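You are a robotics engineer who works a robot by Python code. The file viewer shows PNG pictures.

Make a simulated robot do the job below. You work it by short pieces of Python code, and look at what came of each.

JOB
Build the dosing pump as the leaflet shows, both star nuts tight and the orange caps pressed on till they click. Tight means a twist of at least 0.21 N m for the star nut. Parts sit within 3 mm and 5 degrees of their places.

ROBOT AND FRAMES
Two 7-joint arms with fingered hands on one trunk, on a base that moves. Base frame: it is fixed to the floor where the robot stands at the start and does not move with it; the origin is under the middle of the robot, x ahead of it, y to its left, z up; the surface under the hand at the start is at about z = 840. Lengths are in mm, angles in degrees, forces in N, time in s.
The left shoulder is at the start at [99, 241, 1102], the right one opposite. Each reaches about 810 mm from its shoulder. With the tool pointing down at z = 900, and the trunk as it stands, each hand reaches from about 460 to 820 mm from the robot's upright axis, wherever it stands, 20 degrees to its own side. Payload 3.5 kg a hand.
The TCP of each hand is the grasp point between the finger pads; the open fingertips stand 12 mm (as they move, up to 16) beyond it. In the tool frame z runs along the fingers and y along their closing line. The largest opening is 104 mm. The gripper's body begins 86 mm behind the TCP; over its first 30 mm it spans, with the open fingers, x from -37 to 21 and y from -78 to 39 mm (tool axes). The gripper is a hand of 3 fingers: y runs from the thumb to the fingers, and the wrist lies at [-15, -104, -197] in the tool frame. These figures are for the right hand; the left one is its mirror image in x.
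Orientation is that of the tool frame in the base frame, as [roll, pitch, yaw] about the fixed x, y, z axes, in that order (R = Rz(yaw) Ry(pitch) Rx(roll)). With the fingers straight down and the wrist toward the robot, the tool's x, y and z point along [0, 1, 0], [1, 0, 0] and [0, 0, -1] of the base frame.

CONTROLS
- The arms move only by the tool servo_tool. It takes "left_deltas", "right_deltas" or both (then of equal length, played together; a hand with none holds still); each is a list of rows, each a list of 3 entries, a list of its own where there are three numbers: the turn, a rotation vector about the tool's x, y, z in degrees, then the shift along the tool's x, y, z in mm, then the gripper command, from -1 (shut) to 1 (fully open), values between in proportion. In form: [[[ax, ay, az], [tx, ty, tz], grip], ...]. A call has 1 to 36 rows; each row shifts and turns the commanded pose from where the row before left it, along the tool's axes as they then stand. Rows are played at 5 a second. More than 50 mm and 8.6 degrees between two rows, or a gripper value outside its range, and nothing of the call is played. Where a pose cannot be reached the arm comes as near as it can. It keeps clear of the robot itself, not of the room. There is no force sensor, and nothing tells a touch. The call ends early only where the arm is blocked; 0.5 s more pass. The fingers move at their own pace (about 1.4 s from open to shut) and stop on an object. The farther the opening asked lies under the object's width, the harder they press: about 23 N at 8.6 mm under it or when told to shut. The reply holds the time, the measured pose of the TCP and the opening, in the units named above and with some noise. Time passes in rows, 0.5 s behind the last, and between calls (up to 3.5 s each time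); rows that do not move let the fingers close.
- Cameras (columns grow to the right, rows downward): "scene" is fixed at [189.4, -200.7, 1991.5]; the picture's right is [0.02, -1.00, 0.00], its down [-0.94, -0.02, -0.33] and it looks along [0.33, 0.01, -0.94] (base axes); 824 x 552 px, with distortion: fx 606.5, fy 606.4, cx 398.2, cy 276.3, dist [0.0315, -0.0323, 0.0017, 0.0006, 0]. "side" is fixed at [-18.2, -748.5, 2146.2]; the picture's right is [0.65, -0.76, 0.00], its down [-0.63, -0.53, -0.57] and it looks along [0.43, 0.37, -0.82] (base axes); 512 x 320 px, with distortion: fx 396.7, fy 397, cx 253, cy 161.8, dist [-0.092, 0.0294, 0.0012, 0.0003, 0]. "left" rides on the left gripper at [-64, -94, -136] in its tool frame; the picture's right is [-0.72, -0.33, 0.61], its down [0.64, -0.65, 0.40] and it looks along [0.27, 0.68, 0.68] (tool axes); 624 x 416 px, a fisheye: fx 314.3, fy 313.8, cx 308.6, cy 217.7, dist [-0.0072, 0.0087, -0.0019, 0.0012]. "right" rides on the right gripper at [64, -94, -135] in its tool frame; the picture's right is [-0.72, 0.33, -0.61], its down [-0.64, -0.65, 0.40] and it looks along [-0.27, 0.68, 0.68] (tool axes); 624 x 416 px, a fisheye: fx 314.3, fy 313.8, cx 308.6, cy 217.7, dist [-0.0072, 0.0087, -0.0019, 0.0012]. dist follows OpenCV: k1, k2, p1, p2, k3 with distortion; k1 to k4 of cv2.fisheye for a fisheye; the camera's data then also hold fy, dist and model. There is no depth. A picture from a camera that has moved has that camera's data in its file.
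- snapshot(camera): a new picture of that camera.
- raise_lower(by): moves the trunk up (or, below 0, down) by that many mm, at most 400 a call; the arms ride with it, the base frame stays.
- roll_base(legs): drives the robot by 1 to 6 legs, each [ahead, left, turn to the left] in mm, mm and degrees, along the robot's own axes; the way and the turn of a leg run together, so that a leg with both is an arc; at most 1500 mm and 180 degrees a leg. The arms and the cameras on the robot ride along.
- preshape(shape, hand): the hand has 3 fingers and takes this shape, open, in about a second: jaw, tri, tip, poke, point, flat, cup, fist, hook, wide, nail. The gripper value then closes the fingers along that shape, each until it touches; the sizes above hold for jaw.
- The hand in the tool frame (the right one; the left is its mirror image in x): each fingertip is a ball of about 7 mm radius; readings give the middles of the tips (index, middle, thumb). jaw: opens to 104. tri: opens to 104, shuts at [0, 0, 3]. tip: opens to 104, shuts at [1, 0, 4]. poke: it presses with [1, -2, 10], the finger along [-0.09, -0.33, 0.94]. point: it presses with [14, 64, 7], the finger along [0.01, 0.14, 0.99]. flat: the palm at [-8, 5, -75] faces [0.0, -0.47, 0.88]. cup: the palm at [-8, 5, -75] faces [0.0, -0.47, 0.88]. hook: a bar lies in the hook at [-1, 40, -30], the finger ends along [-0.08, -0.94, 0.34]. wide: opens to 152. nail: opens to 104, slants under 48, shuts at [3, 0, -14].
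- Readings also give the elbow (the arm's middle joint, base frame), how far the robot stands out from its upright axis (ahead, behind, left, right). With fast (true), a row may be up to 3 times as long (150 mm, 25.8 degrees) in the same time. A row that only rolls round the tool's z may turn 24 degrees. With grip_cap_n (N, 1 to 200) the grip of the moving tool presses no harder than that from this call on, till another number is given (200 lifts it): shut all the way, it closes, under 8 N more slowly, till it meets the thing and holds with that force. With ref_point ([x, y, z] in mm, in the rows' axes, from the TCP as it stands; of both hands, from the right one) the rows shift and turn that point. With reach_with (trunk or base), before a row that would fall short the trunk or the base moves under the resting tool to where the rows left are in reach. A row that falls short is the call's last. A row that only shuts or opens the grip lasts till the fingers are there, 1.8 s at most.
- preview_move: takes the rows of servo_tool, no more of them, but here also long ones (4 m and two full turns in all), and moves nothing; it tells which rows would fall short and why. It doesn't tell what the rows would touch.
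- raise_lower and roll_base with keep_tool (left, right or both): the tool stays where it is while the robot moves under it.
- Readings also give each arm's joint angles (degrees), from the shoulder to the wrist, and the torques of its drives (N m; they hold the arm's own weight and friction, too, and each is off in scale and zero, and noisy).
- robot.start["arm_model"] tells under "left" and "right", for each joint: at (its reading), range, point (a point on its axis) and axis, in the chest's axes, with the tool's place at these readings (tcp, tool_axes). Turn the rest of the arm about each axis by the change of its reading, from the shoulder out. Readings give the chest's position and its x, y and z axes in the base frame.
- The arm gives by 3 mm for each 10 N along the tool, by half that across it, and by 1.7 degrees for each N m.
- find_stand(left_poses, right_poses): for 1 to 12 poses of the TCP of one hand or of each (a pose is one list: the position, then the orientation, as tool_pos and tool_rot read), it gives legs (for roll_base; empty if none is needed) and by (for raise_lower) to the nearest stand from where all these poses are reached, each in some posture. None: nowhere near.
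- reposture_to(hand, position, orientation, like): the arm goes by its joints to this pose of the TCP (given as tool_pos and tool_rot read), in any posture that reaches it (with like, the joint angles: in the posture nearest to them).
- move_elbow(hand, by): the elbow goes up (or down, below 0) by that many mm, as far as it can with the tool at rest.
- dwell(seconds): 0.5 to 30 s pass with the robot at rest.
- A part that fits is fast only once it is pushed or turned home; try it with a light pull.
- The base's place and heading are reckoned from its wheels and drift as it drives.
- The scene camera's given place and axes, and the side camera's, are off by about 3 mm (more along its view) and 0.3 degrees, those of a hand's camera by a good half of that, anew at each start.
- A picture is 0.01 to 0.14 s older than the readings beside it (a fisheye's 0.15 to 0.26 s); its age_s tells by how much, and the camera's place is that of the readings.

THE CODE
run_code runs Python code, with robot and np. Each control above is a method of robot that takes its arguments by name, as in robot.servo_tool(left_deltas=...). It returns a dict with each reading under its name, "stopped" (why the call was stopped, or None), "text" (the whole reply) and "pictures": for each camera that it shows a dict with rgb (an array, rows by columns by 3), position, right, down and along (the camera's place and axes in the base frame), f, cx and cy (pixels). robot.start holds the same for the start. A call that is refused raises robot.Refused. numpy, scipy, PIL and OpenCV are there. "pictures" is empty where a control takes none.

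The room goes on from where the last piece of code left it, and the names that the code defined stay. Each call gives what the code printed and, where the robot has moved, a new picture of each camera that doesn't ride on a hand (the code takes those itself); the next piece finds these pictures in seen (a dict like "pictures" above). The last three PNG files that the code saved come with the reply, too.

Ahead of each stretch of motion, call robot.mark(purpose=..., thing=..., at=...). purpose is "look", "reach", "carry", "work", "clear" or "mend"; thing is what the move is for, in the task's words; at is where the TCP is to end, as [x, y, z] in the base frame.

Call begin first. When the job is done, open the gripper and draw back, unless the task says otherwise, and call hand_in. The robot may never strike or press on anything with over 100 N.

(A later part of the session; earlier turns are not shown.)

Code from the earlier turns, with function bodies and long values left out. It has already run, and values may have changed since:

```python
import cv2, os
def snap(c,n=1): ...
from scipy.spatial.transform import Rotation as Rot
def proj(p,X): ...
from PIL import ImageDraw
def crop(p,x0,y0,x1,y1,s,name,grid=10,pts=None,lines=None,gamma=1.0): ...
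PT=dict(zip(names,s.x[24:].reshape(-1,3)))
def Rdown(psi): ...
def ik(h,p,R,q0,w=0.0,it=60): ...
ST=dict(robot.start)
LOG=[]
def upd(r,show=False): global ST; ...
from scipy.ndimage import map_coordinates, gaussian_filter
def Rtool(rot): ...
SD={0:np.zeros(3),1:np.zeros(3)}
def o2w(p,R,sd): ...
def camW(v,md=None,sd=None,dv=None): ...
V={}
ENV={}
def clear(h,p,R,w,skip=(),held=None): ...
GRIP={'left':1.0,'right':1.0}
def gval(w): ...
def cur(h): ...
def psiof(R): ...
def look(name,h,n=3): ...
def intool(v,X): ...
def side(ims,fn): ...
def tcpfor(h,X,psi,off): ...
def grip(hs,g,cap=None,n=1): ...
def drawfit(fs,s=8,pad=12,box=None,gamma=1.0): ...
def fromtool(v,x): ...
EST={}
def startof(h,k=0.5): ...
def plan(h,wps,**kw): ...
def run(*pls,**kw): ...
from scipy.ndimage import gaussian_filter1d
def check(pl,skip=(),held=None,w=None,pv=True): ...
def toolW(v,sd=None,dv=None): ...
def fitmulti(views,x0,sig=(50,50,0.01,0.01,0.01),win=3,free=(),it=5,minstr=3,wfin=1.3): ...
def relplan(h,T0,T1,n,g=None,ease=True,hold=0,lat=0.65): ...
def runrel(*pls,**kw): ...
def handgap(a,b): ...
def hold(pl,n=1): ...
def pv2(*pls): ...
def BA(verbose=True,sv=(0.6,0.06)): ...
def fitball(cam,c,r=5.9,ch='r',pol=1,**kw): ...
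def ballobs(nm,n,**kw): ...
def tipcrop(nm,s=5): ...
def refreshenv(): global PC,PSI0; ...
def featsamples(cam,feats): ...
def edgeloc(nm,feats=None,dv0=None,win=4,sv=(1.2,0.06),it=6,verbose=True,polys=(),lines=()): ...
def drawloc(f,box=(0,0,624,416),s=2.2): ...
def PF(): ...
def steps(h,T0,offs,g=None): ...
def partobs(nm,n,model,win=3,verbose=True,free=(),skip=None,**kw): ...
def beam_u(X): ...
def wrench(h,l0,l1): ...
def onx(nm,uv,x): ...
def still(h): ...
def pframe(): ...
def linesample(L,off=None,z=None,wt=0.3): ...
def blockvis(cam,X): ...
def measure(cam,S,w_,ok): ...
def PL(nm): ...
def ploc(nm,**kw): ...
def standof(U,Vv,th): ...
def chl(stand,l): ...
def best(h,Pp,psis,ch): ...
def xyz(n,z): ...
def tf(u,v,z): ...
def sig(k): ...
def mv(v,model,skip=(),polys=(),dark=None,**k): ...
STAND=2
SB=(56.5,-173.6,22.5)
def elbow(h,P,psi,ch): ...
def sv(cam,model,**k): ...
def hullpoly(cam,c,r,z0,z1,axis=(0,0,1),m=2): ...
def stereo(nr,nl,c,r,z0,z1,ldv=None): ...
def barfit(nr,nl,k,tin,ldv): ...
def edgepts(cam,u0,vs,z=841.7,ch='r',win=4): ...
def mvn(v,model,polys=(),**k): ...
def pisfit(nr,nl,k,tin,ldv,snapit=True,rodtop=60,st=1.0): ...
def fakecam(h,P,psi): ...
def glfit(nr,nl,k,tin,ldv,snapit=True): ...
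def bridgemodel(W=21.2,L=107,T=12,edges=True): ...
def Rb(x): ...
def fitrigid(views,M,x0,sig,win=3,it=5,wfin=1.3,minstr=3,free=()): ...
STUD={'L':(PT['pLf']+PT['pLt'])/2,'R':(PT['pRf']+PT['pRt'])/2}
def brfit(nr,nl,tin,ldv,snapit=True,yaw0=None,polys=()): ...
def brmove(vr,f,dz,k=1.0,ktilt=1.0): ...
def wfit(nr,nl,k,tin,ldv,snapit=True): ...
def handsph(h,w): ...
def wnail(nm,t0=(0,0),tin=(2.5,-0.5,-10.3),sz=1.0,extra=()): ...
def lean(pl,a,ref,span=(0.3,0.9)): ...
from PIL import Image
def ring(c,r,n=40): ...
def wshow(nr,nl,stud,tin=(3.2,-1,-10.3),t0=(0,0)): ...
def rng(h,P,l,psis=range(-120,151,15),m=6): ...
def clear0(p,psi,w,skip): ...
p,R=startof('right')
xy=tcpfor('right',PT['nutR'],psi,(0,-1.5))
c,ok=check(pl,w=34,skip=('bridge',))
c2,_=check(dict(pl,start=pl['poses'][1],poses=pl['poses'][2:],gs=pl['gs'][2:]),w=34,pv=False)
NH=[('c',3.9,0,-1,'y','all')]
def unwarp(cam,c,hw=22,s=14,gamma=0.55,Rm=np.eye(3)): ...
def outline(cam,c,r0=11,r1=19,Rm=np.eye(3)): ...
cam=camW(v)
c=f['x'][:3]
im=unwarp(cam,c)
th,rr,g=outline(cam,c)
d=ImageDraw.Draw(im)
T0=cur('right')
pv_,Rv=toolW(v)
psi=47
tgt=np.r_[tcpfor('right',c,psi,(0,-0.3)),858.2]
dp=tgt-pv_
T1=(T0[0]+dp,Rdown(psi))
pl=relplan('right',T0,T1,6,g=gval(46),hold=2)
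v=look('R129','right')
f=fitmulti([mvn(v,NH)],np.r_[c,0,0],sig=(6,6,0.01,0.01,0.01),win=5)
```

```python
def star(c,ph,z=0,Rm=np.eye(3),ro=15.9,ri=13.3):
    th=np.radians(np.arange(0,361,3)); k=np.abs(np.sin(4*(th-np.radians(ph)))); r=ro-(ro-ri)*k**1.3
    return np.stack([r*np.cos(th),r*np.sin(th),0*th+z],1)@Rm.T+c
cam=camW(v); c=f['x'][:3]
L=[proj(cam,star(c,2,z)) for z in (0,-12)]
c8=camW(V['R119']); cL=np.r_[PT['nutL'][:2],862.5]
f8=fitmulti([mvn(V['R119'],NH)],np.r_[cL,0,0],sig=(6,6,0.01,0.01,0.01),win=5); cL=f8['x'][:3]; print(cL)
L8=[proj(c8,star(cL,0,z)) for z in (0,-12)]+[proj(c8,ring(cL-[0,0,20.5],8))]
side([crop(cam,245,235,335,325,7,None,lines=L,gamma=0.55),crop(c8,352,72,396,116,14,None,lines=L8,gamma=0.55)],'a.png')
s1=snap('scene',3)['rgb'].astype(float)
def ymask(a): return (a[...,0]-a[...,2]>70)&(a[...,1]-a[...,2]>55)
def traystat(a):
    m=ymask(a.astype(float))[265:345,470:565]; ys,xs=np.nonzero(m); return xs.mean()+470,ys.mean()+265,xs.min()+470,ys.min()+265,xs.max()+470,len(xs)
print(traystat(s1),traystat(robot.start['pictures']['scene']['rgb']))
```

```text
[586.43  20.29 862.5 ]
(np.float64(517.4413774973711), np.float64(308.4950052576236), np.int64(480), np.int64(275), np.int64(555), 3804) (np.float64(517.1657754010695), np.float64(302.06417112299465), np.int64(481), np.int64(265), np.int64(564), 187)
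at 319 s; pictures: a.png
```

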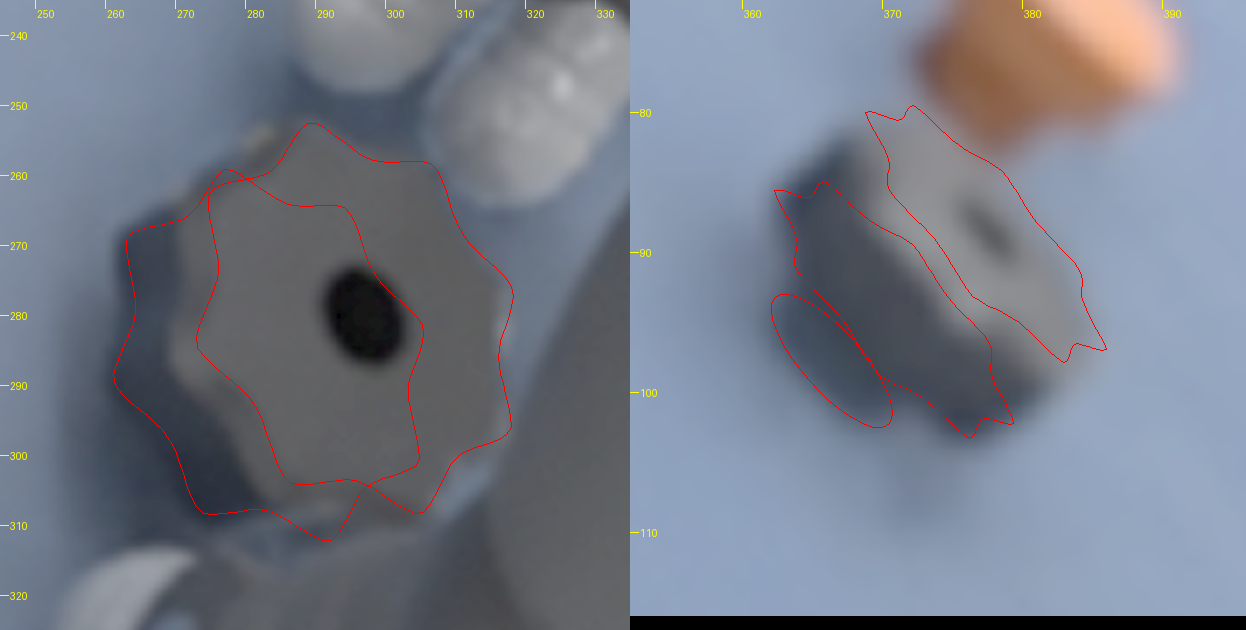

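```python
T0=cur('right')
d=T0[1]@np.array([-0.1,-0.6,-1.8])
pl=steps('right',T0,[d,d,d]); pl['gs']=np.array([gval(44),gval(44),-1])
r=runrel(pl,grip_cap_n=12)
r=grip(['right'],-1,n=1)
robot.mark(purpose='carry',thing='right star nut',at=[float(STUD['R'][0]),float(STUD['R'][1]),1045.0])
T0=cur('right')
r=runrel(steps('right',T0,[(0,0,5),(0,0,15),(-1,0,26),(-1,0,32),(-1,0,32)]))
v=look('R130','right'); print(ST['right_fingertips'])
f=fitmulti([mvn(v,NH)],np.r_[fromtool(v,(0,-0.3,-3.6)),0,0],sig=(6,6,0.01,20,20),win=5)
print(f['x'],f['rms'],f['n'],intool(v,f['x'][:3]))
cam=camW(v); c=f['x'][:3]
L=[proj(cam,star(c,2,z)) for z in (-2.5,-12.5)]
side([crop(cam,245,235,335,325,7,None,gamma=0.55),crop(cam,245,235,335,325,7,None,lines=L,gamma=0.55)],'a.png')
```

```text
right at [ 396.53 -493.72  859.2 ] moved [-0.1  0.5  2.4] asked [-0.34 -0.51  1.8 ] rot [180.0, 0.0, 137.0] w 23.3 t 321.1
right w 22.0 [[10.6, 17.7, 4.2], [-9.6, 19.0, 4.3], [0.1, -22.1, 2.9]] [ 396.53 -493.62  859.1 ] [180.0, 0.0, 137.0] t 321.8
right at [ 395.23 -495.52  889.8 ] moved [-1.3 -1.9 30.7] asked [-1.  0. 32.] rot [180.0, 0.0, 137.0] w 23.1 t 323.0
[[8.6, 17.7, 4.4], [-9.1, 17.8, 4.5], [0.1, -22.1, 2.9]]
[ 394.73 -496.31  894.69   -0.93   -1.1 ] 0.06 [48] [-0.15 -1.47 -3.6 ]
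at 323 s; pictures: scene, side, a.png
```

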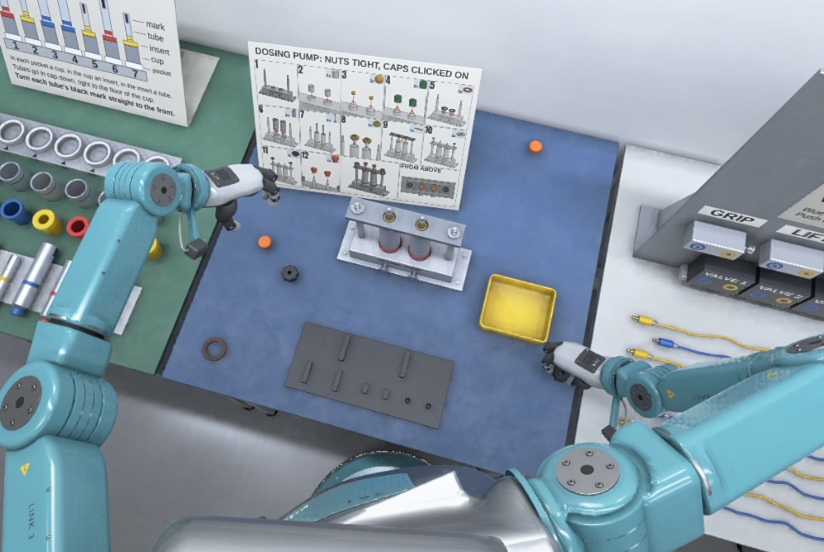

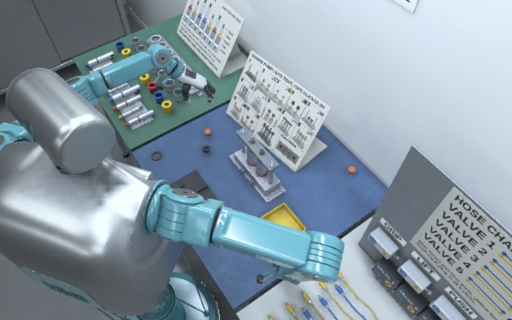

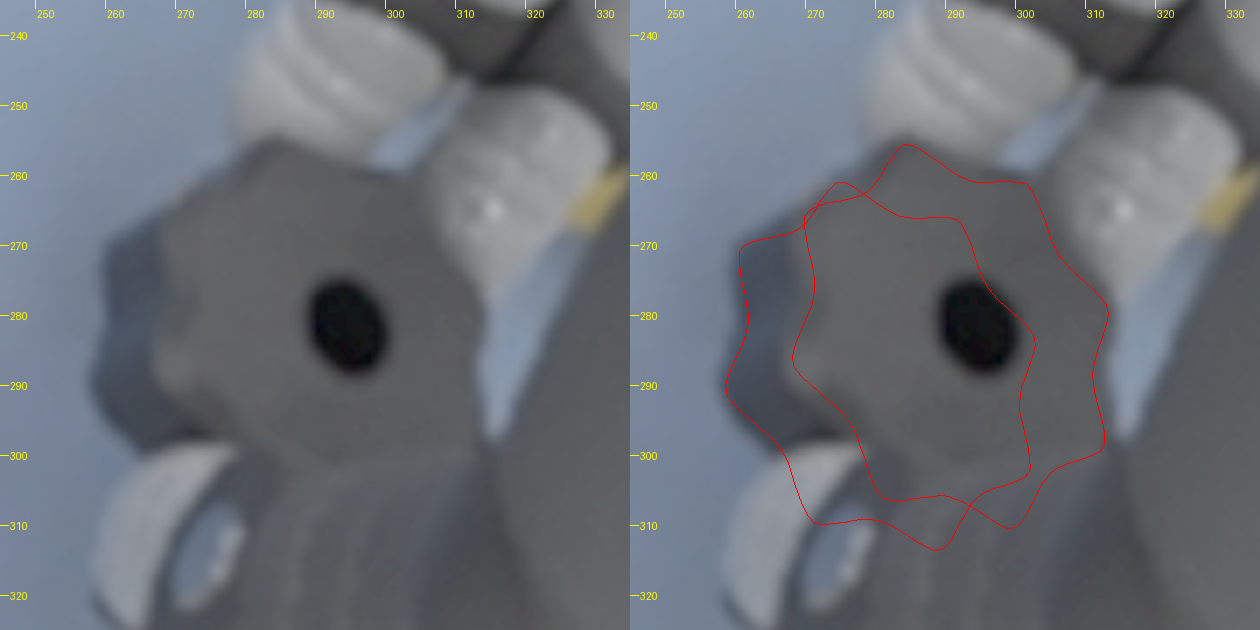

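```python
tin=intool(v,f['x'][:3]); psi=52
xy=tcpfor('right',STUD['R'],psi,tin[:2])
p,R=startof('right')
held=np.array([[tin[0],tin[1],4,16.5],[tin[0],tin[1],10,8]])
pl=plan('right',[(p[0]+12,p[1]+8,935,48),(500,-395,1045,50),(xy[0]-14,xy[1]-12,1072,psi),(xy[0],xy[1],1053,psi)],slow=(15,8))
pl=hold(pl,2)
c_,ok=check(pl,w=24,held=held,skip=('nutR',))
if ok and c_>0:
    r=run(pl)
    ENV.pop('nutR',None)
    vr=look('R131','right'); vl=look('L131','left')
    Image.fromarray(camW(vr)['rgb']).resize((1248,832),Image.BICUBIC).save('a.png')
    Image.fromarray(camW(vl)['rgb']).resize((1248,832),Image.BICUBIC).save('b.png')
```

```text
right 16 rows; clearance [(0.5, 'pRst', 14.0, 42), (21.2, 'rodR', 14.0, 2), (21.4, 'bridge', 14.0, 42), (25.0, 'tray', 0.0, 11)] every row is in reach
right at [ 614.72 -290.2  1054.  ] err [-0.15  0.73  1.  ] rot [179.9, -0.4, 141.8] w 23.3 t 326.4
at 326 s; pictures: scene, side, a.png, b.png
```

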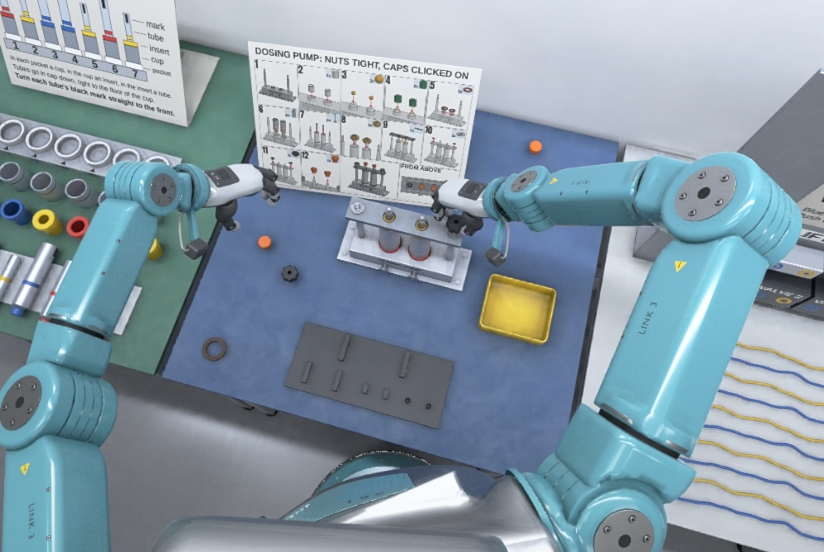

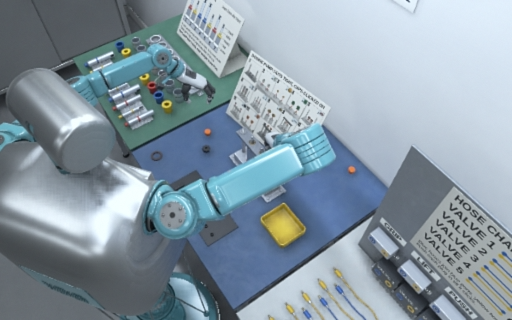

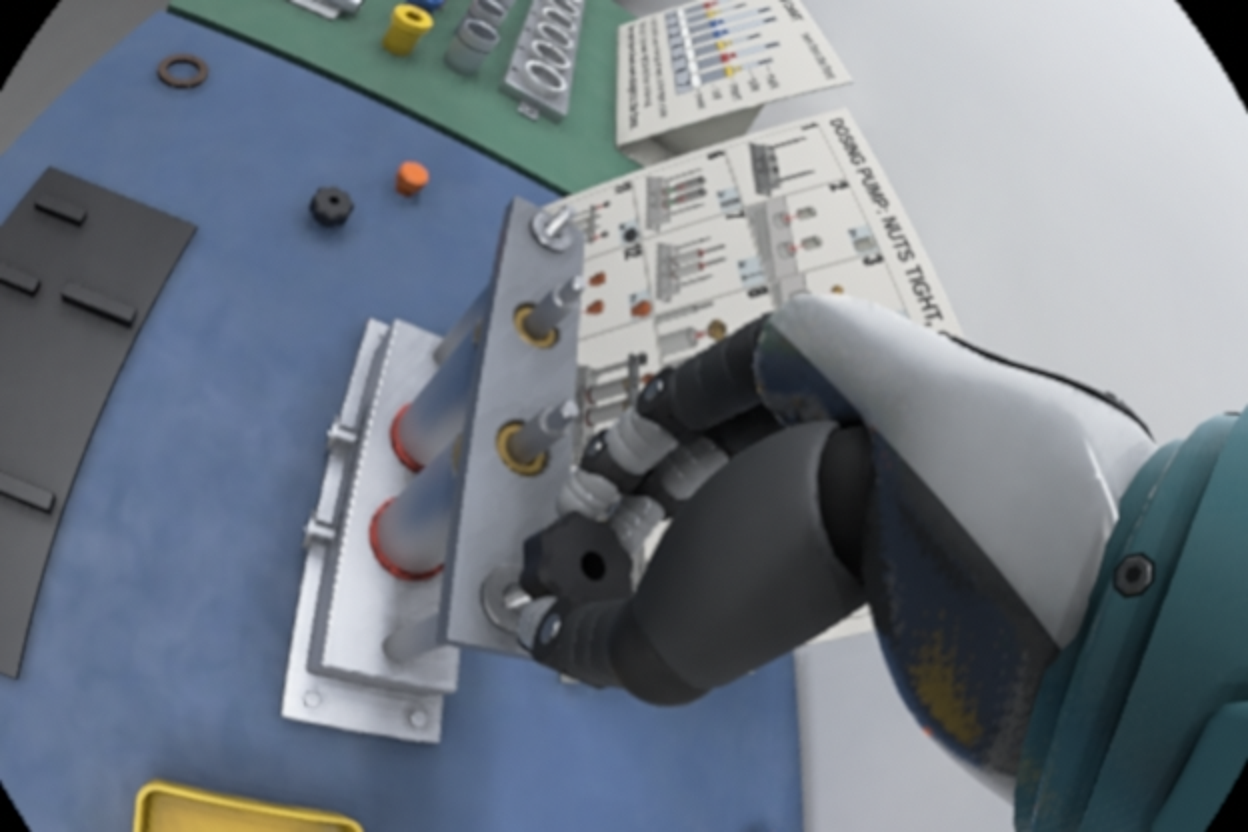

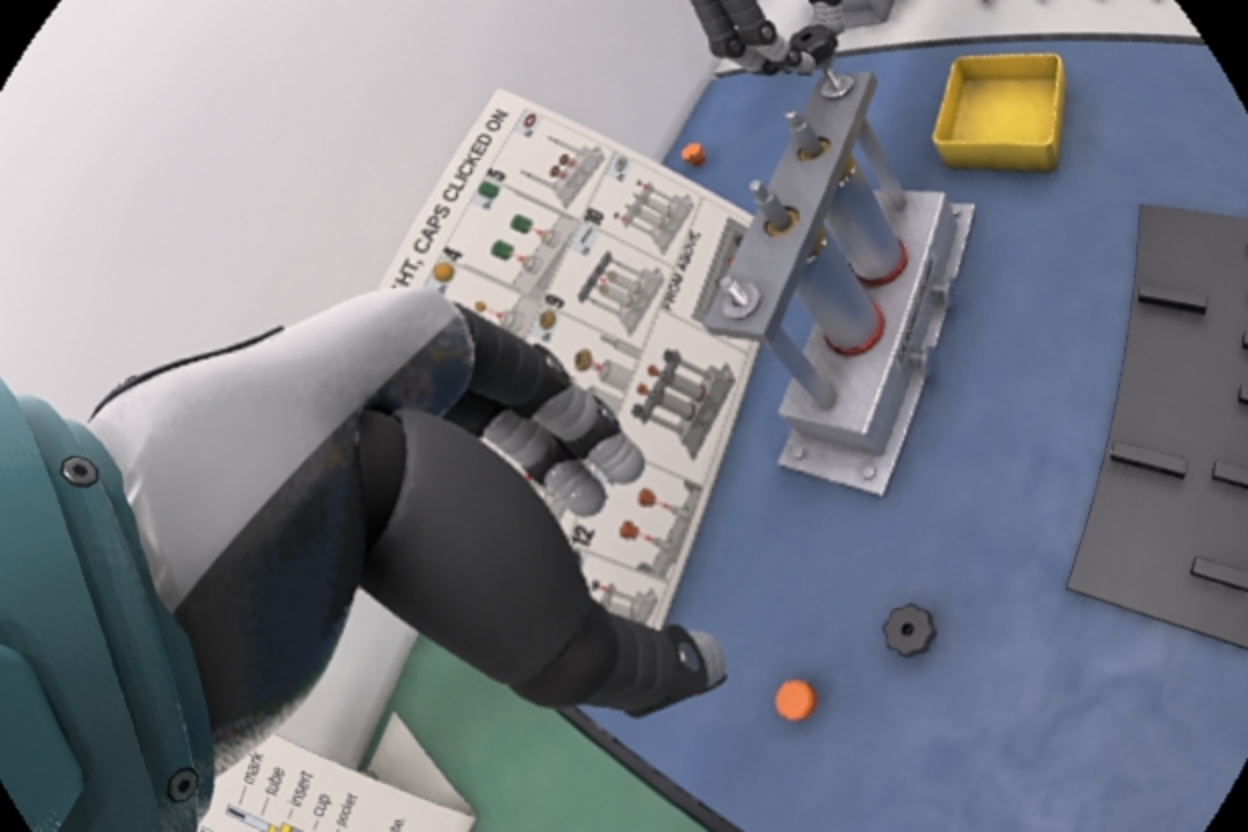

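```python
def nshow(nr,nl,stud,x0=None,ph=None,sz=3,show=True,new=True,tin0=(0,-1.5,-3.6),usel=True):
    if new:
        look(nr,'right')
        if nl: look(nl,'left')
    ploc(nr); vr=V[nr]; views=[mvn(vr,NH,minstr=2)]
    if nl:
        ploc(nl,dv0=V['L80']['dv'])
        if usel: views.append(mvn(V[nl],NH,minstr=2))
    x0=fromtool(vr,tin0) if x0 is None else x0
    f=fitmulti(views,np.r_[x0,0,0],sig=(6,6,sz,20,20),win=4,it=6)
    S=np.r_[STUD[stud][:2],1031]; c=f['x'][:3]; Rm=Rot.from_rotvec(np.radians([f['x'][3],f['x'][4],0])).as_matrix(); b=c-20.8*Rm[:,2]
    print('top',c,'tilt',f['x'][3:],'sd',f['sd'],f['rms'],f['n'],'tool',intool(vr,c),'\n top-stud',c-S,'bottom-stud',b-S,'psi',psiof(toolW(vr)[1]),ST['right_fingertips'])
    if ph is None: ph=psiof(toolW(vr)[1])
    for nm,hw,s in ((nr,48,6),(nl,24,12)):
        if not nm or not show: continue
        cam=camW(V[nm]); L=[proj(cam,star(c,ph,z,Rm)) for z in (-2.5,-12.5)]+[proj(cam,ring(c,3.9)),proj(cam,ring(b,8)),proj(cam,ring(S,3.9)),proj(cam,ring(S-[0,0,16.5],11.4))]
        u=proj(cam,(0.6*c+0.4*(S-[0,0,16]))[None])[0]; bx=(int(u[0]-hw),int(u[1]-hw),int(u[0]+hw),int(u[1]+hw))
        side([crop(cam,*bx,s,None,gamma=0.6),crop(cam,*bx,s,None,lines=L,gamma=0.6)],'a.png' if nm==nr else 'b.png')
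    return f
f=nshow('R131','L131','R',new=False)
```

```text
R131 dv [-0.18 -0.59 -0.77  0.01 -0.   -0.11] sd [0.24 0.19 0.48] rms 0.2 [12, 9, 23, 6, 29, 47, 66, 7, 56, 4, 27]
L131 dv [ 0.66  0.53  0.49  0.03 -0.01 -0.05] sd [0.41 0.39 0.7 ] rms 0.2 [22, 12, 24, 15, 84, 63, 66, 16, 56, 27, 7]
top [ 614.58 -292.29 1057.27] tilt [ 1.6  -1.11] sd [0.1  0.05 0.11 1.3  1.07] 0.13 [48, 48] tool [-1.   -1.62 -4.1 ] 
 top-stud [ 0.5  -0.11 26.27] bottom-stud [0.9  0.47 5.49] psi 51.801855148995514 [[9.0, 17.3, 4.2], [-8.5, 19.0, 4.6], [1.8, -21.3, 3.9]]
at 326 s; pictures: a.png, b.png
```

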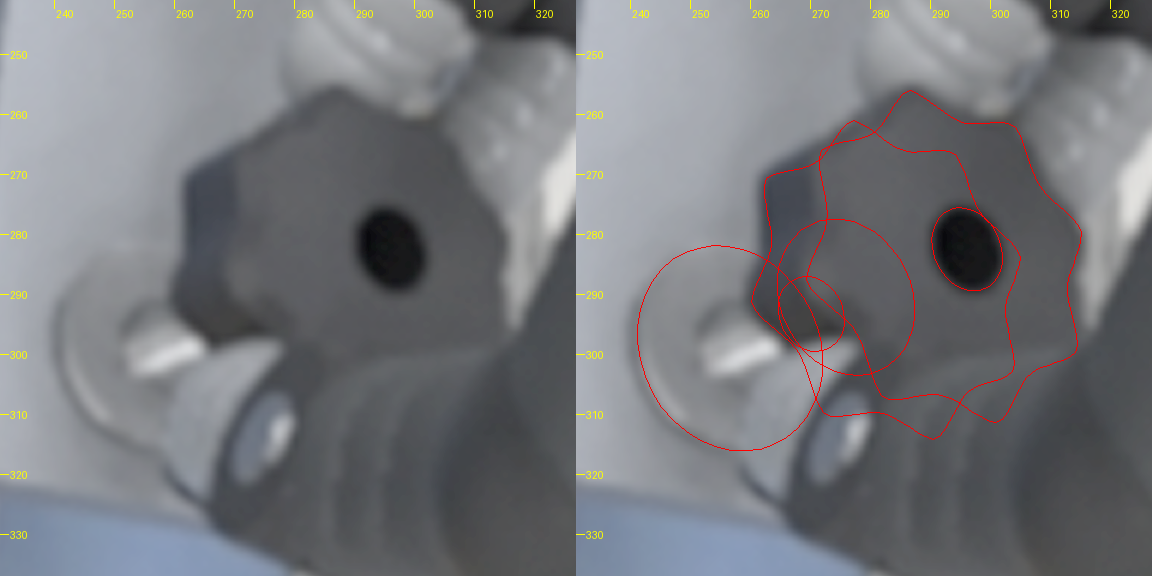

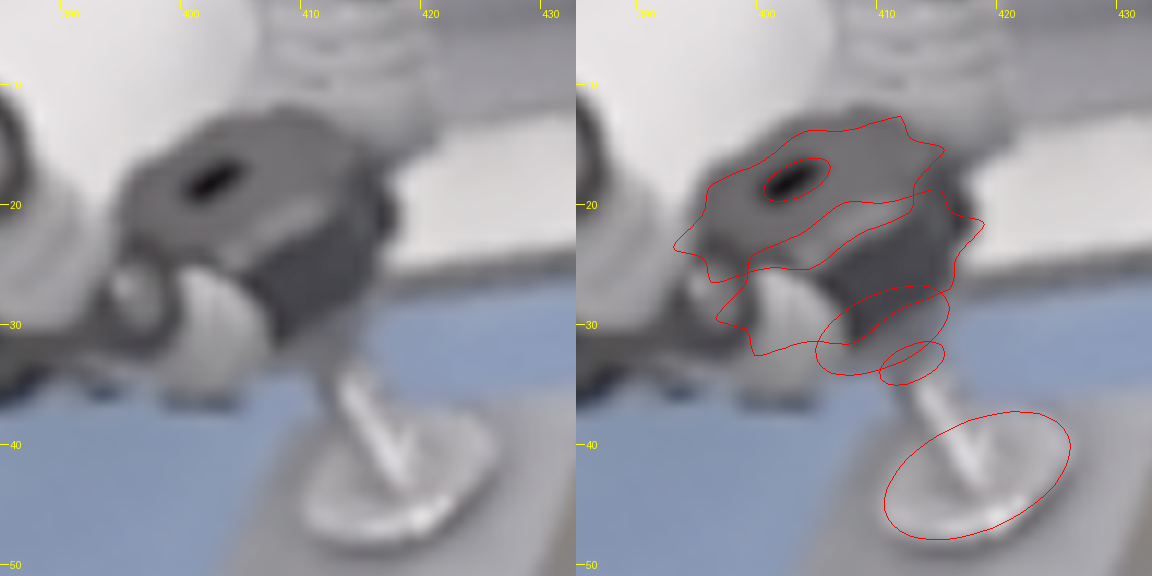

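```python
T0=cur('right'); l0=len(LOG)-1
r=runrel(steps('right',T0,[(-0.7,-0.2,-2),(-0.7,-0.2,-4.5),(-0.7,-0.2,-6.5),(-0.7,-0.2,-8),(-0.7,-0.2,-8),(-0.7,-0.2,-8)]))
print(wrench('right',LOG[l0],LOG[-1]))
f=nshow('R132','L132','R',tin0=(-1,-1.6,-4.1))
```

```text
right at [ 613.02 -291.3  1044.9 ] moved [-1.7 -1.1 -9.1] asked [-0.7 -0.2 -8. ] rot [179.8, -0.4, 141.9] w 22.5 t 327.7
(array([-0.08,  0.2 , -0.07]), array([ 0.11,  0.28, -0.02,  0.05, -0.11,  0.01,  0.  ]))
R132 dv [ 1.16 -0.3  -1.43  0.01 -0.02 -0.15] sd [0.24 0.18 0.47] rms 0.2 [12, 9, 23, 5, 35, 53, 66, 7, 56, 4, 27]
L132 dv [ 0.58  0.41  0.73  0.02 -0.01 -0.06] sd [0.4  0.37 0.67] rms 0.2 [21, 12, 24, 15, 85, 60, 66, 16, 56, 27, 7]
top [ 614.61 -293.48 1048.72] tilt [1.71 0.28] sd [0.11 0.05 0.12 1.46 1.26] 0.2 [48, 48] tool [-1.25 -1.73 -4.04] 
 top-stud [ 0.53 -1.29 17.72] bottom-stud [ 0.43 -0.67 -3.07] psi 51.82694705486281 [[9.0, 17.3, 4.2], [-8.5, 19.0, 4.6], [-0.7, -21.7, 3.1]]
at 328 s; pictures: scene, side, a.png, b.png
```

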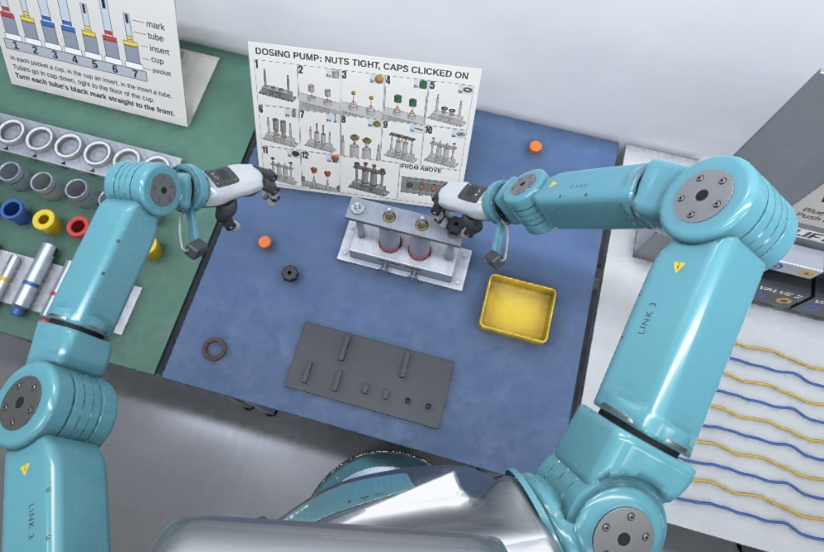

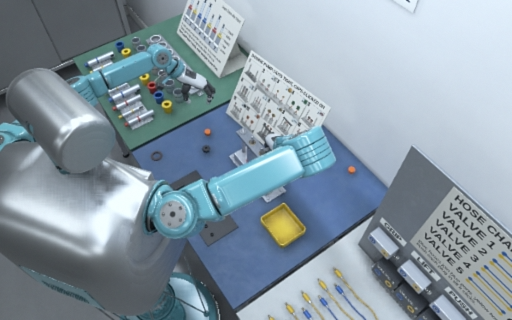

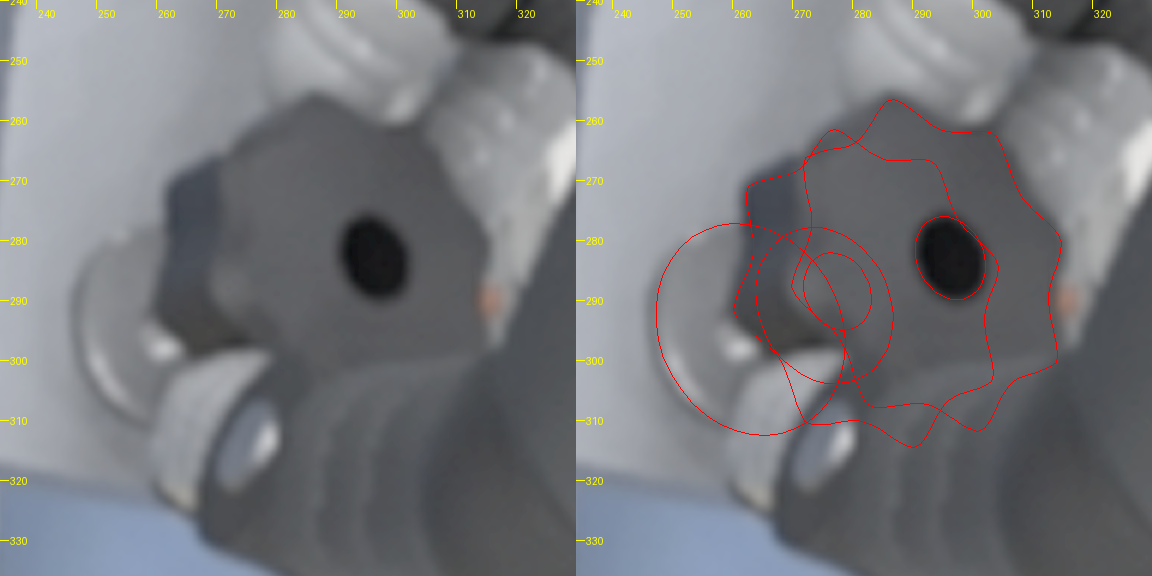

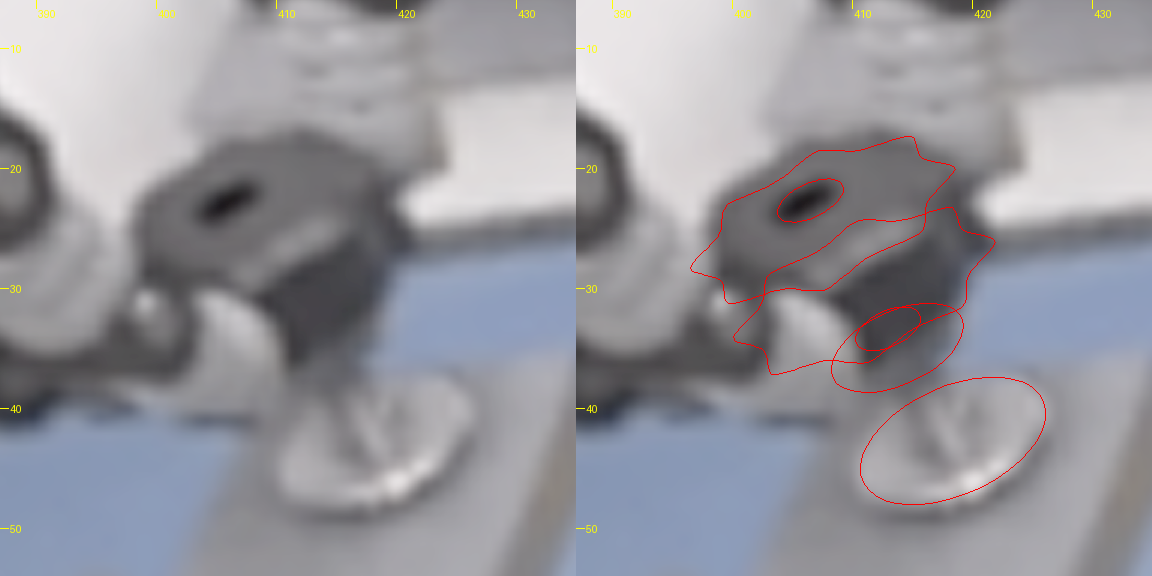

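```python
lref=len(LOG)-1
for i in range(3):
    T0=cur('right'); lat=(-0.3,0.8) if i==0 else (0,0)
    r=runrel(steps('right',T0,[lat+(-2,),lat+(-3.5,),lat+(-3.5,)]))
    F,res=wrench('right',LOG[lref],LOG[-1]); print(F,res)
    if F[2]>2.5 or np.linalg.norm(F[:2])>5: break
f=nshow('R133','L133','R',tin0=(-1,-1.6,-4.1))
```

```text
right at [ 615.02 -290.   1042.5 ] moved [ 2.   1.3 -2.4] asked [-0.3  0.8 -3.5] rot [-180.0, -0.3, 141.9] w 22.2 t 328.6
[-0.5  -1.37  1.4 ] [ 0.21  0.27 -0.08  0.19  0.02 -0.02  0.01]
right at [ 612.92 -290.1  1037.2 ] moved [-2.1 -0.1 -5.3] asked [ 0.   0.  -3.5] rot [179.8, -0.3, 141.8] w 21.0 t 329.4
[-0.64 -1.06 -0.62] [ 0.    0.22 -0.04 -0.15  0.1   0.01 -0.03]
right at [ 613.32 -290.3  1037.4 ] moved [ 0.4 -0.2  0.2] asked [ 0.   0.  -3.5] rot [179.6, -0.3, 141.9] w 21.0 t 330.1
[-1.82 -2.01  4.87] [-0.11 -0.42  0.11  0.12  0.01 -0.01  0.01]
R133 dv [ 0.28 -0.34 -0.94 -0.   -0.   -0.11] sd [0.23 0.17 0.44] rms 0.2 [13, 8, 24, 4, 37, 55, 66, 7, 56, 4, 27]
L133 dv [ 0.04 -1.38  0.91 -0.01  0.   -0.07] sd [0.41 0.38 0.67] rms 0.2 [23, 13, 24, 19, 84, 63, 66, 16, 56, 27, 7]
top [ 613.58 -292.63 1041.35] tilt [ 1.93 -1.43] sd [0.1  0.05 0.11 1.43 1.15] 0.14 [48, 48] tool [-1.16 -2.05 -4.31] 
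 top-stud [-0.49 -0.45 10.35] bottom-stud [  0.03   0.25 -10.43] psi 51.829520065246186 [[8.7, 15.2, 3.4], [-8.8, 17.7, 3.8], [0.0, -21.8, 2.6]]
at 330 s; pictures: scene, side, a.png, b.png
```

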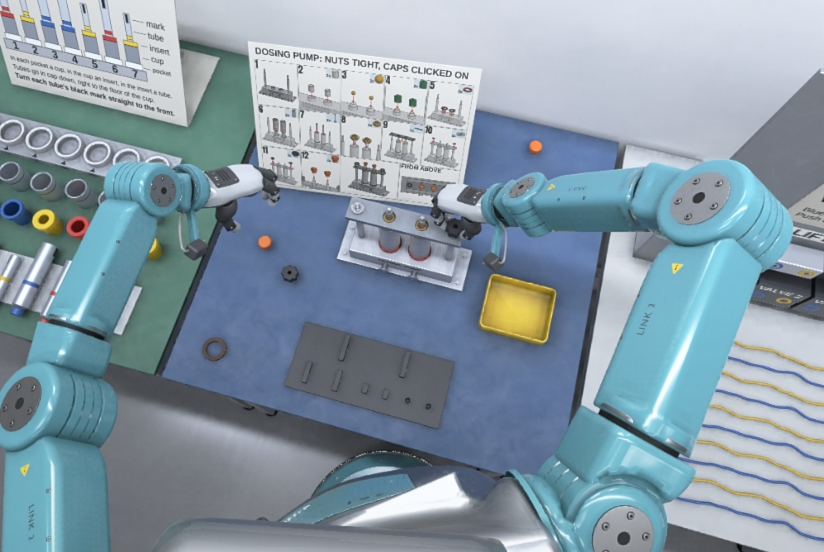

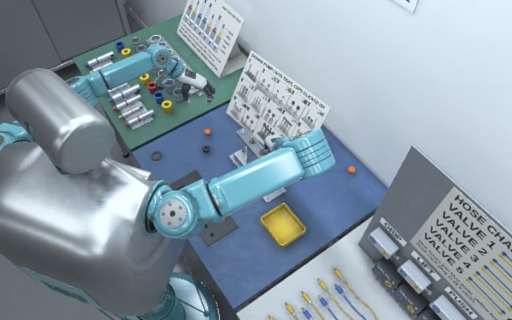

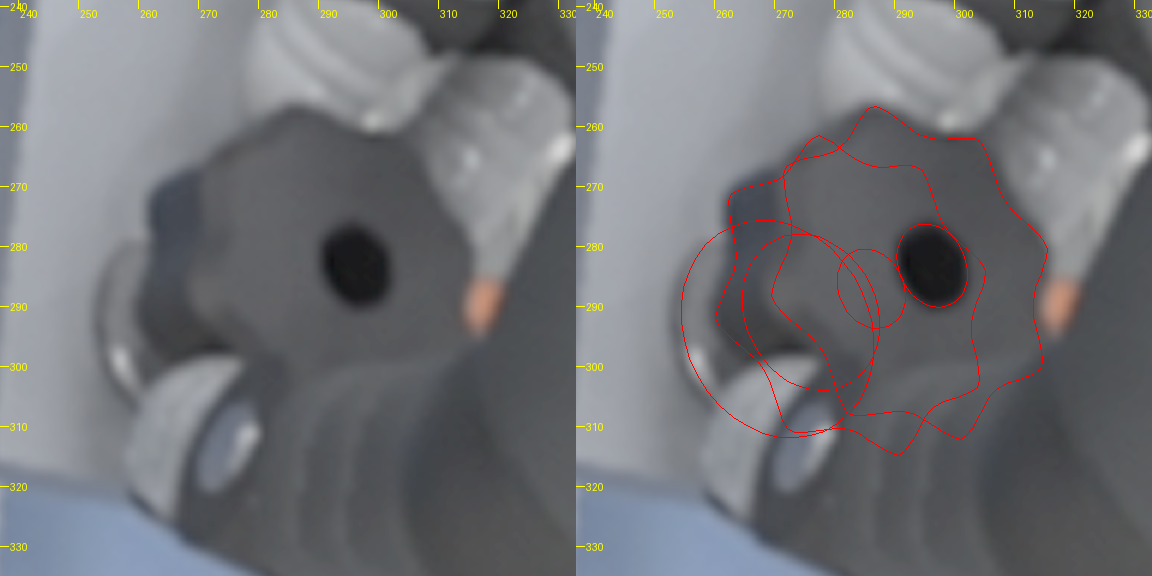

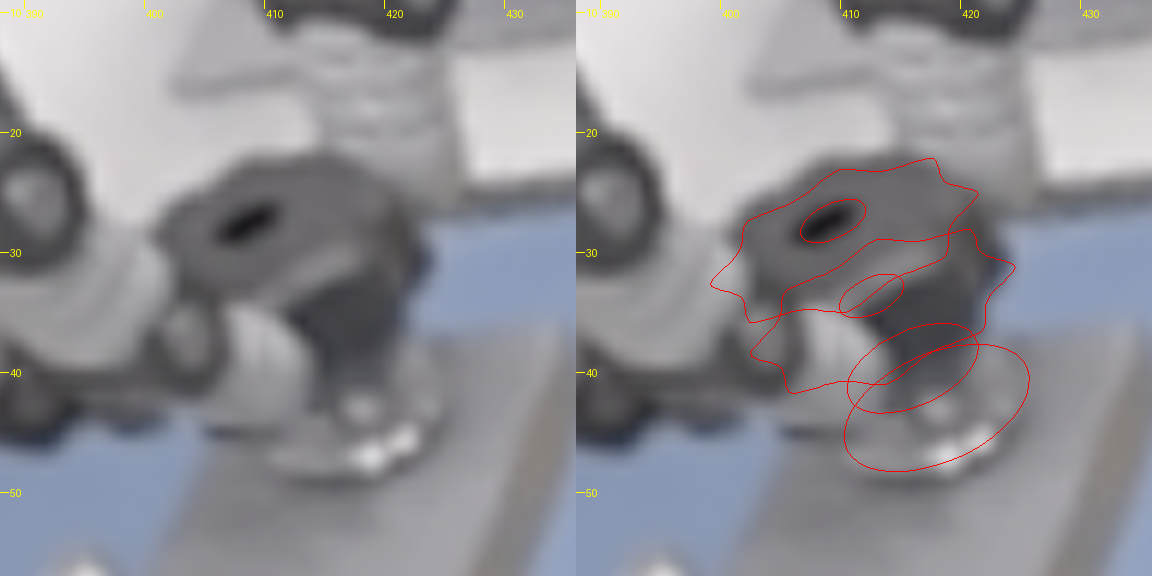

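```python
def turnrows(a,dz,rate,g0,g1=None,hold=1):
    n=int(np.ceil(abs(a)/rate))+1; w=np.ones(n); 
    if n>2: w[0]=0.5; w[-1]=0.5
    w/=w.sum(); rows_=[[[0,0,float(a*x)],[0,0,float(dz*x)],float(g0)] for x in w]
    return rows_+[[[0,0,0],[0,0,0],float(g0)]]*hold
def turn(rows_,ref,**kw):
    r=upd(robot.servo_tool(right_deltas=rows_,ref_point=[float(x) for x in ref],**kw)); EST.pop('right',None); GRIP['right']=rows_[-1][2]
    p,R=cur('right'); print('at',p,'axis',p+R@np.array(ref),'rot',ST['right_tool_rot'],'psi',round(psiof(R),2),'w',ST['right_width'],'t',ST['time'],r['stopped'],ST['right_joint angles'],ST['right_joint torques'])
    extra=[l for l in r['text'].split('\n') if l.split(':')[0] not in robot.start and 'joints allow' not in l]
    if extra: print(extra)
    return r
print(ST["right joints allow a turn about the tool's z of"])
ref=(-1.0,-1.9,0)
rw=turnrows(135,0.8,15,-1,hold=2)
print(robot.preview_move(right_deltas=rw)['text'][:300])
```

```text
[60.0, -30.0]
right hand would fall short: row 6, 7, 8, 9, 10, 11, 12 (row 6: joint 1, 2 at its end (1 is at the shoulder); short by 2.0 mm and 17.0 degrees; another posture of the arm reaches the last pose; with reach_with the robot looks for a place from which the rows are in reach)
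right fingertips at the last
at 330 s; pictures: scene, side
```

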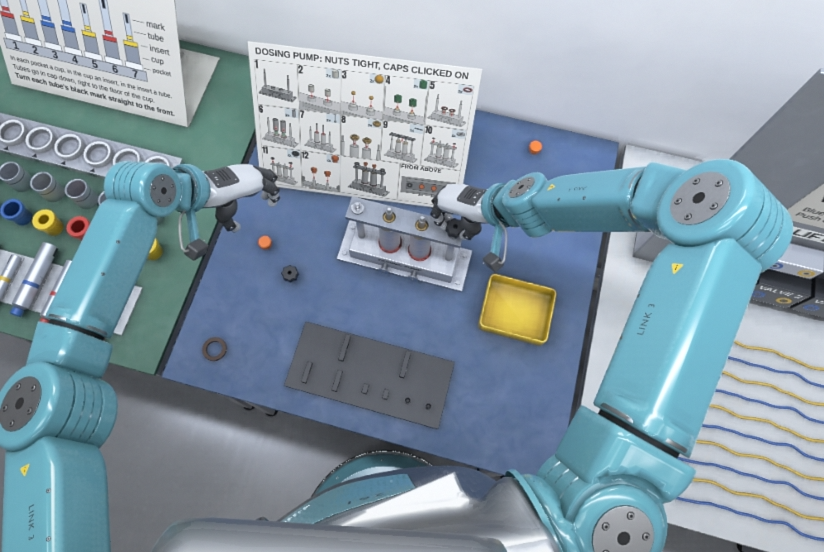

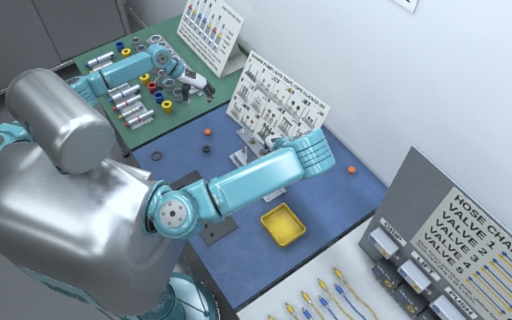

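```python
print(ST['right_joint angles'],ST['right_elbow'])
for l in LOG[-22:]:
    p,R=o2w(l['right_tool_pos'],Rtool(l['right_tool_rot']),SD[STAND])
    print(np.round(p),round(psiof(R)),l['right_elbow'],l['right_joint angles'],l.get("right joints allow a turn about the tool's z of"))
print(robot.preview_move(right_deltas=rw)['text'])
```

```text
[-64.8, 130.6, 19.3, 99.4, 16.3, -2.4, 90.3] [441.1, -510.8, 1447.7]
[ 616. -292. 1008.] 12 [398.4, -575.3, 1340.9] [69.7, 66.6, -101.7, 104.3, 31.7, -37.8, 84.8] [150.0, -30.0]
[ 616. -292. 1005.] 12 [400.1, -578.9, 1338.4] [69.2, 66.3, -101.6, 104.1, 31.1, -37.7, 85.3] [150.0, -30.0]
[ 358. -177.  859.] 40 [392.9, -470.9, 1201.9] [44.6, 38.4, -113.4, 110.4, -11.7, -62.4, 98.4] [120.0, -330.0]
[ 360. -180.  846.] 40 [386.5, -470.6, 1195.6] [43.3, 37.7, -113.2, 107.4, -12.9, -60.5, 99.3] [130.0, -320.0]
[ 360. -177.  848.] 40 [388.8, -469.9, 1195.5] [43.4, 37.6, -113.1, 107.7, -12.7, -60.8, 99.1] [120.0, -320.0]
[ 360. -177.  848.] 40 [388.8, -469.9, 1195.5] [43.4, 37.7, -113.1, 107.7, -12.7, -60.8, 99.1] [120.0, -320.0]
[ 359. -178.  875.] 40 [393.9, -478.2, 1206.1] [45.2, 40.1, -112.2, 114.2, -10.3, -64.1, 96.3] [110.0, -330.0]
[ 659. -123. 1028.] 25 [461.2, -439.3, 1308.7] [72.1, 37.9, -96.0, 86.0, 33.8, -47.3, 72.2] [100.0, -30.0]
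[ 660. -123. 1025.] 25 [458.8, -438.7, 1309.1] [72.0, 37.8, -96.0, 85.6, 33.8, -47.1, 72.1] [100.0, -30.0]
[ 662. -124. 1019.] 25 [457.3, -437.2, 1302.6] [71.1, 37.6, -95.9, 84.8, 33.0, -46.3, 72.3] [100.0, -30.0]
[ 660. -123. 1006.] 25 [456.0, -433.1, 1296.5] [69.7, 36.6, -95.8, 82.8, 31.8, -45.1, 72.7] [100.0, -30.0]
[ 396. -491.  890.] 52 [307.1, -652.7, 1355.4] [41.7, 87.4, -117.1, 103.9, -94.2, -19.8, 155.5] [180.0, 0.0]
[ 397. -492.  890.] 52 [305.6, -653.6, 1355.1] [41.6, 87.4, -117.1, 103.8, -94.5, -19.8, 155.8] None
[ 397. -494.  857.] 47 [322.7, -640.6, 1328.7] [42.3, 80.2, -123.1, 97.5, -85.4, -26.9, 153.7] [190.0, -10.0]
[ 397. -494.  859.] 47 [323.3, -640.8, 1330.2] [42.5, 80.6, -123.0, 98.0, -85.3, -26.6, 153.4] [190.0, -10.0]
[ 397. -494.  859.] 47 [323.3, -640.8, 1330.2] [42.5, 80.6, -123.0, 98.0, -85.3, -26.7, 153.4] [190.0, -10.0]
[ 395. -496.  890.] 47 [304.9, -653.2, 1357.6] [44.4, 87.4, -121.1, 104.9, -84.8, -22.3, 150.0] [180.0, 0.0]
[ 615. -290. 1054.] 52 [437.2, -510.0, 1465.5] [-60.3, 131.7, 15.9, 101.1, 17.2, -1.6, 91.3] [70.0, -40.0]
[ 613. -291. 1045.] 52 [441.4, -510.5, 1461.7] [-62.5, 131.0, 17.5, 100.3, 16.7, -2.0, 90.7] [70.0, -40.0]
[ 615. -290. 1042.] 52 [442.7, -515.3, 1457.4] [-63.3, 130.9, 18.1, 100.1, 16.6, -2.3, 90.6] [70.0, -30.0]
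[ 613. -290. 1037.] 52 [443.2, -512.5, 1452.5] [-64.3, 130.7, 18.9, 99.7, 16.4, -2.6, 90.4] [60.0, -30.0]
[ 613. -290. 1037.] 52 [441.1, -510.8, 1447.7] [-64.8, 130.6, 19.3, 99.4, 16.3, -2.4, 90.3] [60.0, -30.0]
right hand would fall short: row 6, 7, 8, 9, 10, 11, 12 (row 6: joint 1, 2 at its end (1 is at the shoulder); short by 2.0 mm and 17.0 degrees; another posture of the arm reaches the last pose; with reach_with the robot looks for a place from which the rows are in reach)
right fingertips at the last pose, as now bent (base frame): [[625.0, -305.0, 1030.0], [608.0, -310.0, 1030.0], [612.0, -269.0, 1031.0]]
at 330 s; pictures: scene, side
```

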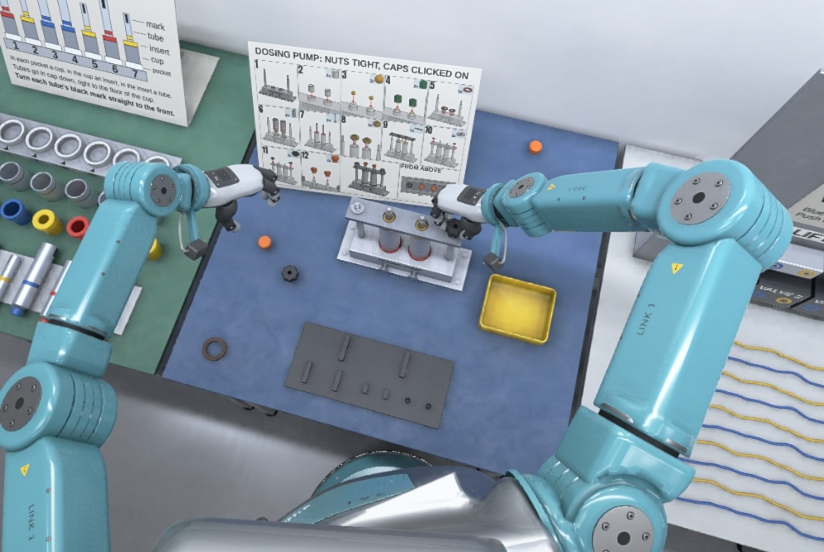

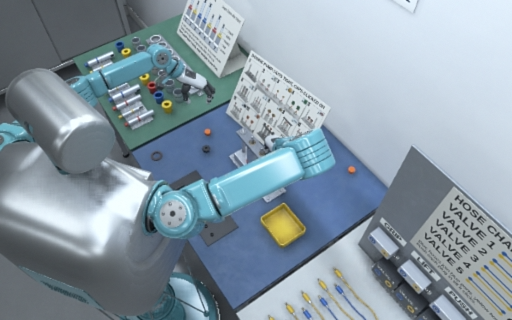

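```python
def track(h,q0,poses,ch,w=0.5):
    c,Rc=ch; q=np.array(q0,float); out=[]
    for P,R in poses:
        q,e,m=ik(h,Rc.T@(np.array(P,float)-c),Rc.T@R,q,w=w,it=60); out.append((q.copy(),e,m))
    return out
qf=ST['right_joint angles']
P=np.r_[STUD['R'][:2],1034]
psis=[52,30,10,-10,-30,-45,-60,-83]
for l in (290,210,130,60):
    o=track('right',qf,[(P,Rdown(p)) for p in psis],chl(SB,l))
    print('l',l)
    for p,(q,e,m) in zip(psis,o): print('  ',p,np.round(q),round(e,1),int(m.min()),m.argmin()+1)
```

```text
l 290
   52 [-66. 132.  20.  97.  10.  -2.  98.] 23.8 0 1
   30 [-66. 137.  17. 105.  13. -21. 117.] 0.0 0 1
   10 [-66. 141.  20. 108.  28. -37. 124.] 14.6 0 1
   -10 [-66. 147.  22. 107.  43. -49. 134.] 36.3 0 1
   -30 [-66. 147.  28. 103.  58. -59. 141.] 76.8 0 1
   -45 [-66. 147.  31.  98.  69. -65. 146.] 109.1 0 1
   -60 [-66. 147.  34.  93.  80. -70. 151.] 138.6 0 1
   -83 [-66. 147.  35.  82.  96. -76. 158.] 178.4 0 1
l 210
   52 [-44. 137.   6. 107.  15.   2. 100.] 0.0 10 2
   30 [-49. 126.  21. 115.  47. -28.  78.] 0.0 17 1
   10 [-52. 129.  25. 118.  44. -44. 101.] 0.0 14 1
   -10 [-56. 135.  30. 117.  51. -59. 118.] 0.0 10 1
   -30 [-60. 140.  35. 113.  62. -70. 131.] 0.0 6 1
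   -45 [-63. 144.  39. 107.  72. -77. 139.] 0.0 3 2
   -60 [-65. 147.  41. 100.  81. -82. 147.] 0.8 0 2
   -83 [-66. 147.  44.  89.  94. -89. 157.] 49.5 0 1
l 130
   52 [-21. 139.  -3. 116. -20.   9. 139.] 0.0 8 2
   30 [-26. 117.  20. 123.  68. -39.  57.] 0.0 21 4
   10 [-35. 119.  31. 126.  60. -56.  84.] 0.0 17 4
   -10 [-40. 125.  37. 126.  62. -70. 105.] 0.0 18 4
   -30 [-46. 132.  42. 121.  69. -81. 123.] 0.0 15 2
   -45 [-49. 136.  45. 116.  77. -88. 134.] 0.0 10 2
   -60 [-52. 140.  47. 109.  84. -93. 144.] 0.0 6 2
   -83 [-55. 145.  48.  98.  97. -99. 157.] 0.0 1 2
l 60
   52 [ -1. 138.  -5. 119. -31.  20. 153.] 0.0 8 2
   30 [ -3. 147. -12. 126.   1.   4. 150.] 61.5 0 2
   10 [ -9. 123.  21. 129.  75. -56.  77.] 0.0 14 4
   -10 [-26. 121.  42. 129.  73. -78.  97.] 0.0 15 4
   -30 [-31. 128.  46. 125.  78. -88. 116.] 0.0 18 2
   -45 [-34. 134.  48. 120.  85. -94. 129.] 0.0 13 2
   -60 [-37. 138.  48. 113.  92. -99. 140.] 0.0 8 2
   -83 [ -40.  143.   48.  102.  103. -104.  155.] 0.0 3 2
at 330 s; pictures: none, as the robot has not moved
```

```python
robot.mark(purpose='work',thing='right star nut',at=[float(x) for x in cur('right')[0]])
rw=turnrows(45,0.3,9,-1,hold=2)
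t=robot.preview_move(right_deltas=rw)['text']; print(t[:200])
if t.startswith('every'):
    l0=len(LOG)-1
    r=turn(rw,ref)
    f=nshow('R134','L134','R',tin0=(-1,-1.9,-4.1))
```

```text
every row is in reach
right fingertips at the last pose, as now bent (base frame): [[628.0, -281.0, 1030.0], [633.0, -298.0, 1030.0], [593.0, -294.0, 1032.0]]
at [ 615.92 -288.9  1037.5 ] axis [ 614.15 -290.12 1037.49] rot [179.8, -0.3, 96.9] psi 6.96 w 21.9 t 331.8 None [-66.8, 136.8, 23.6, 110.0, 30.2, -42.0, 120.8] [10.32, 2.12, 2.45, -0.98, -0.15, -0.5, 0.01]
R134 dv [-0.86 -1.17 -0.69  0.    0.    0.04] sd [0.18 0.16 0.31] rms 0.1 [21, 24, 24, 23, 49, 61, 66, 18, 56, 19, 27]
L134 dv [-0.04 -1.38  0.98  0.   -0.01 -0.07] sd [0.4  0.37 0.66] rms 0.2 [20, 12, 24, 19, 85, 79, 66, 16, 56, 27, 7]
top [ 613.77 -292.11 1041.48] tilt [ 0.27 -2.94] sd [0.11 0.09 0.14 1.34 1.2 ] 0.14 [48, 48] tool [-1.95 -1.48 -3.56] 
 top-stud [-0.3   0.08 10.48] bottom-stud [  0.76   0.17 -10.3 ] psi 7.061881464979224 [[8.7, 15.2, 3.4], [-8.8, 17.7, 3.8], [0.0, -21.8, 2.6]]
at 332 s; pictures: scene, side, a.png, b.png
```

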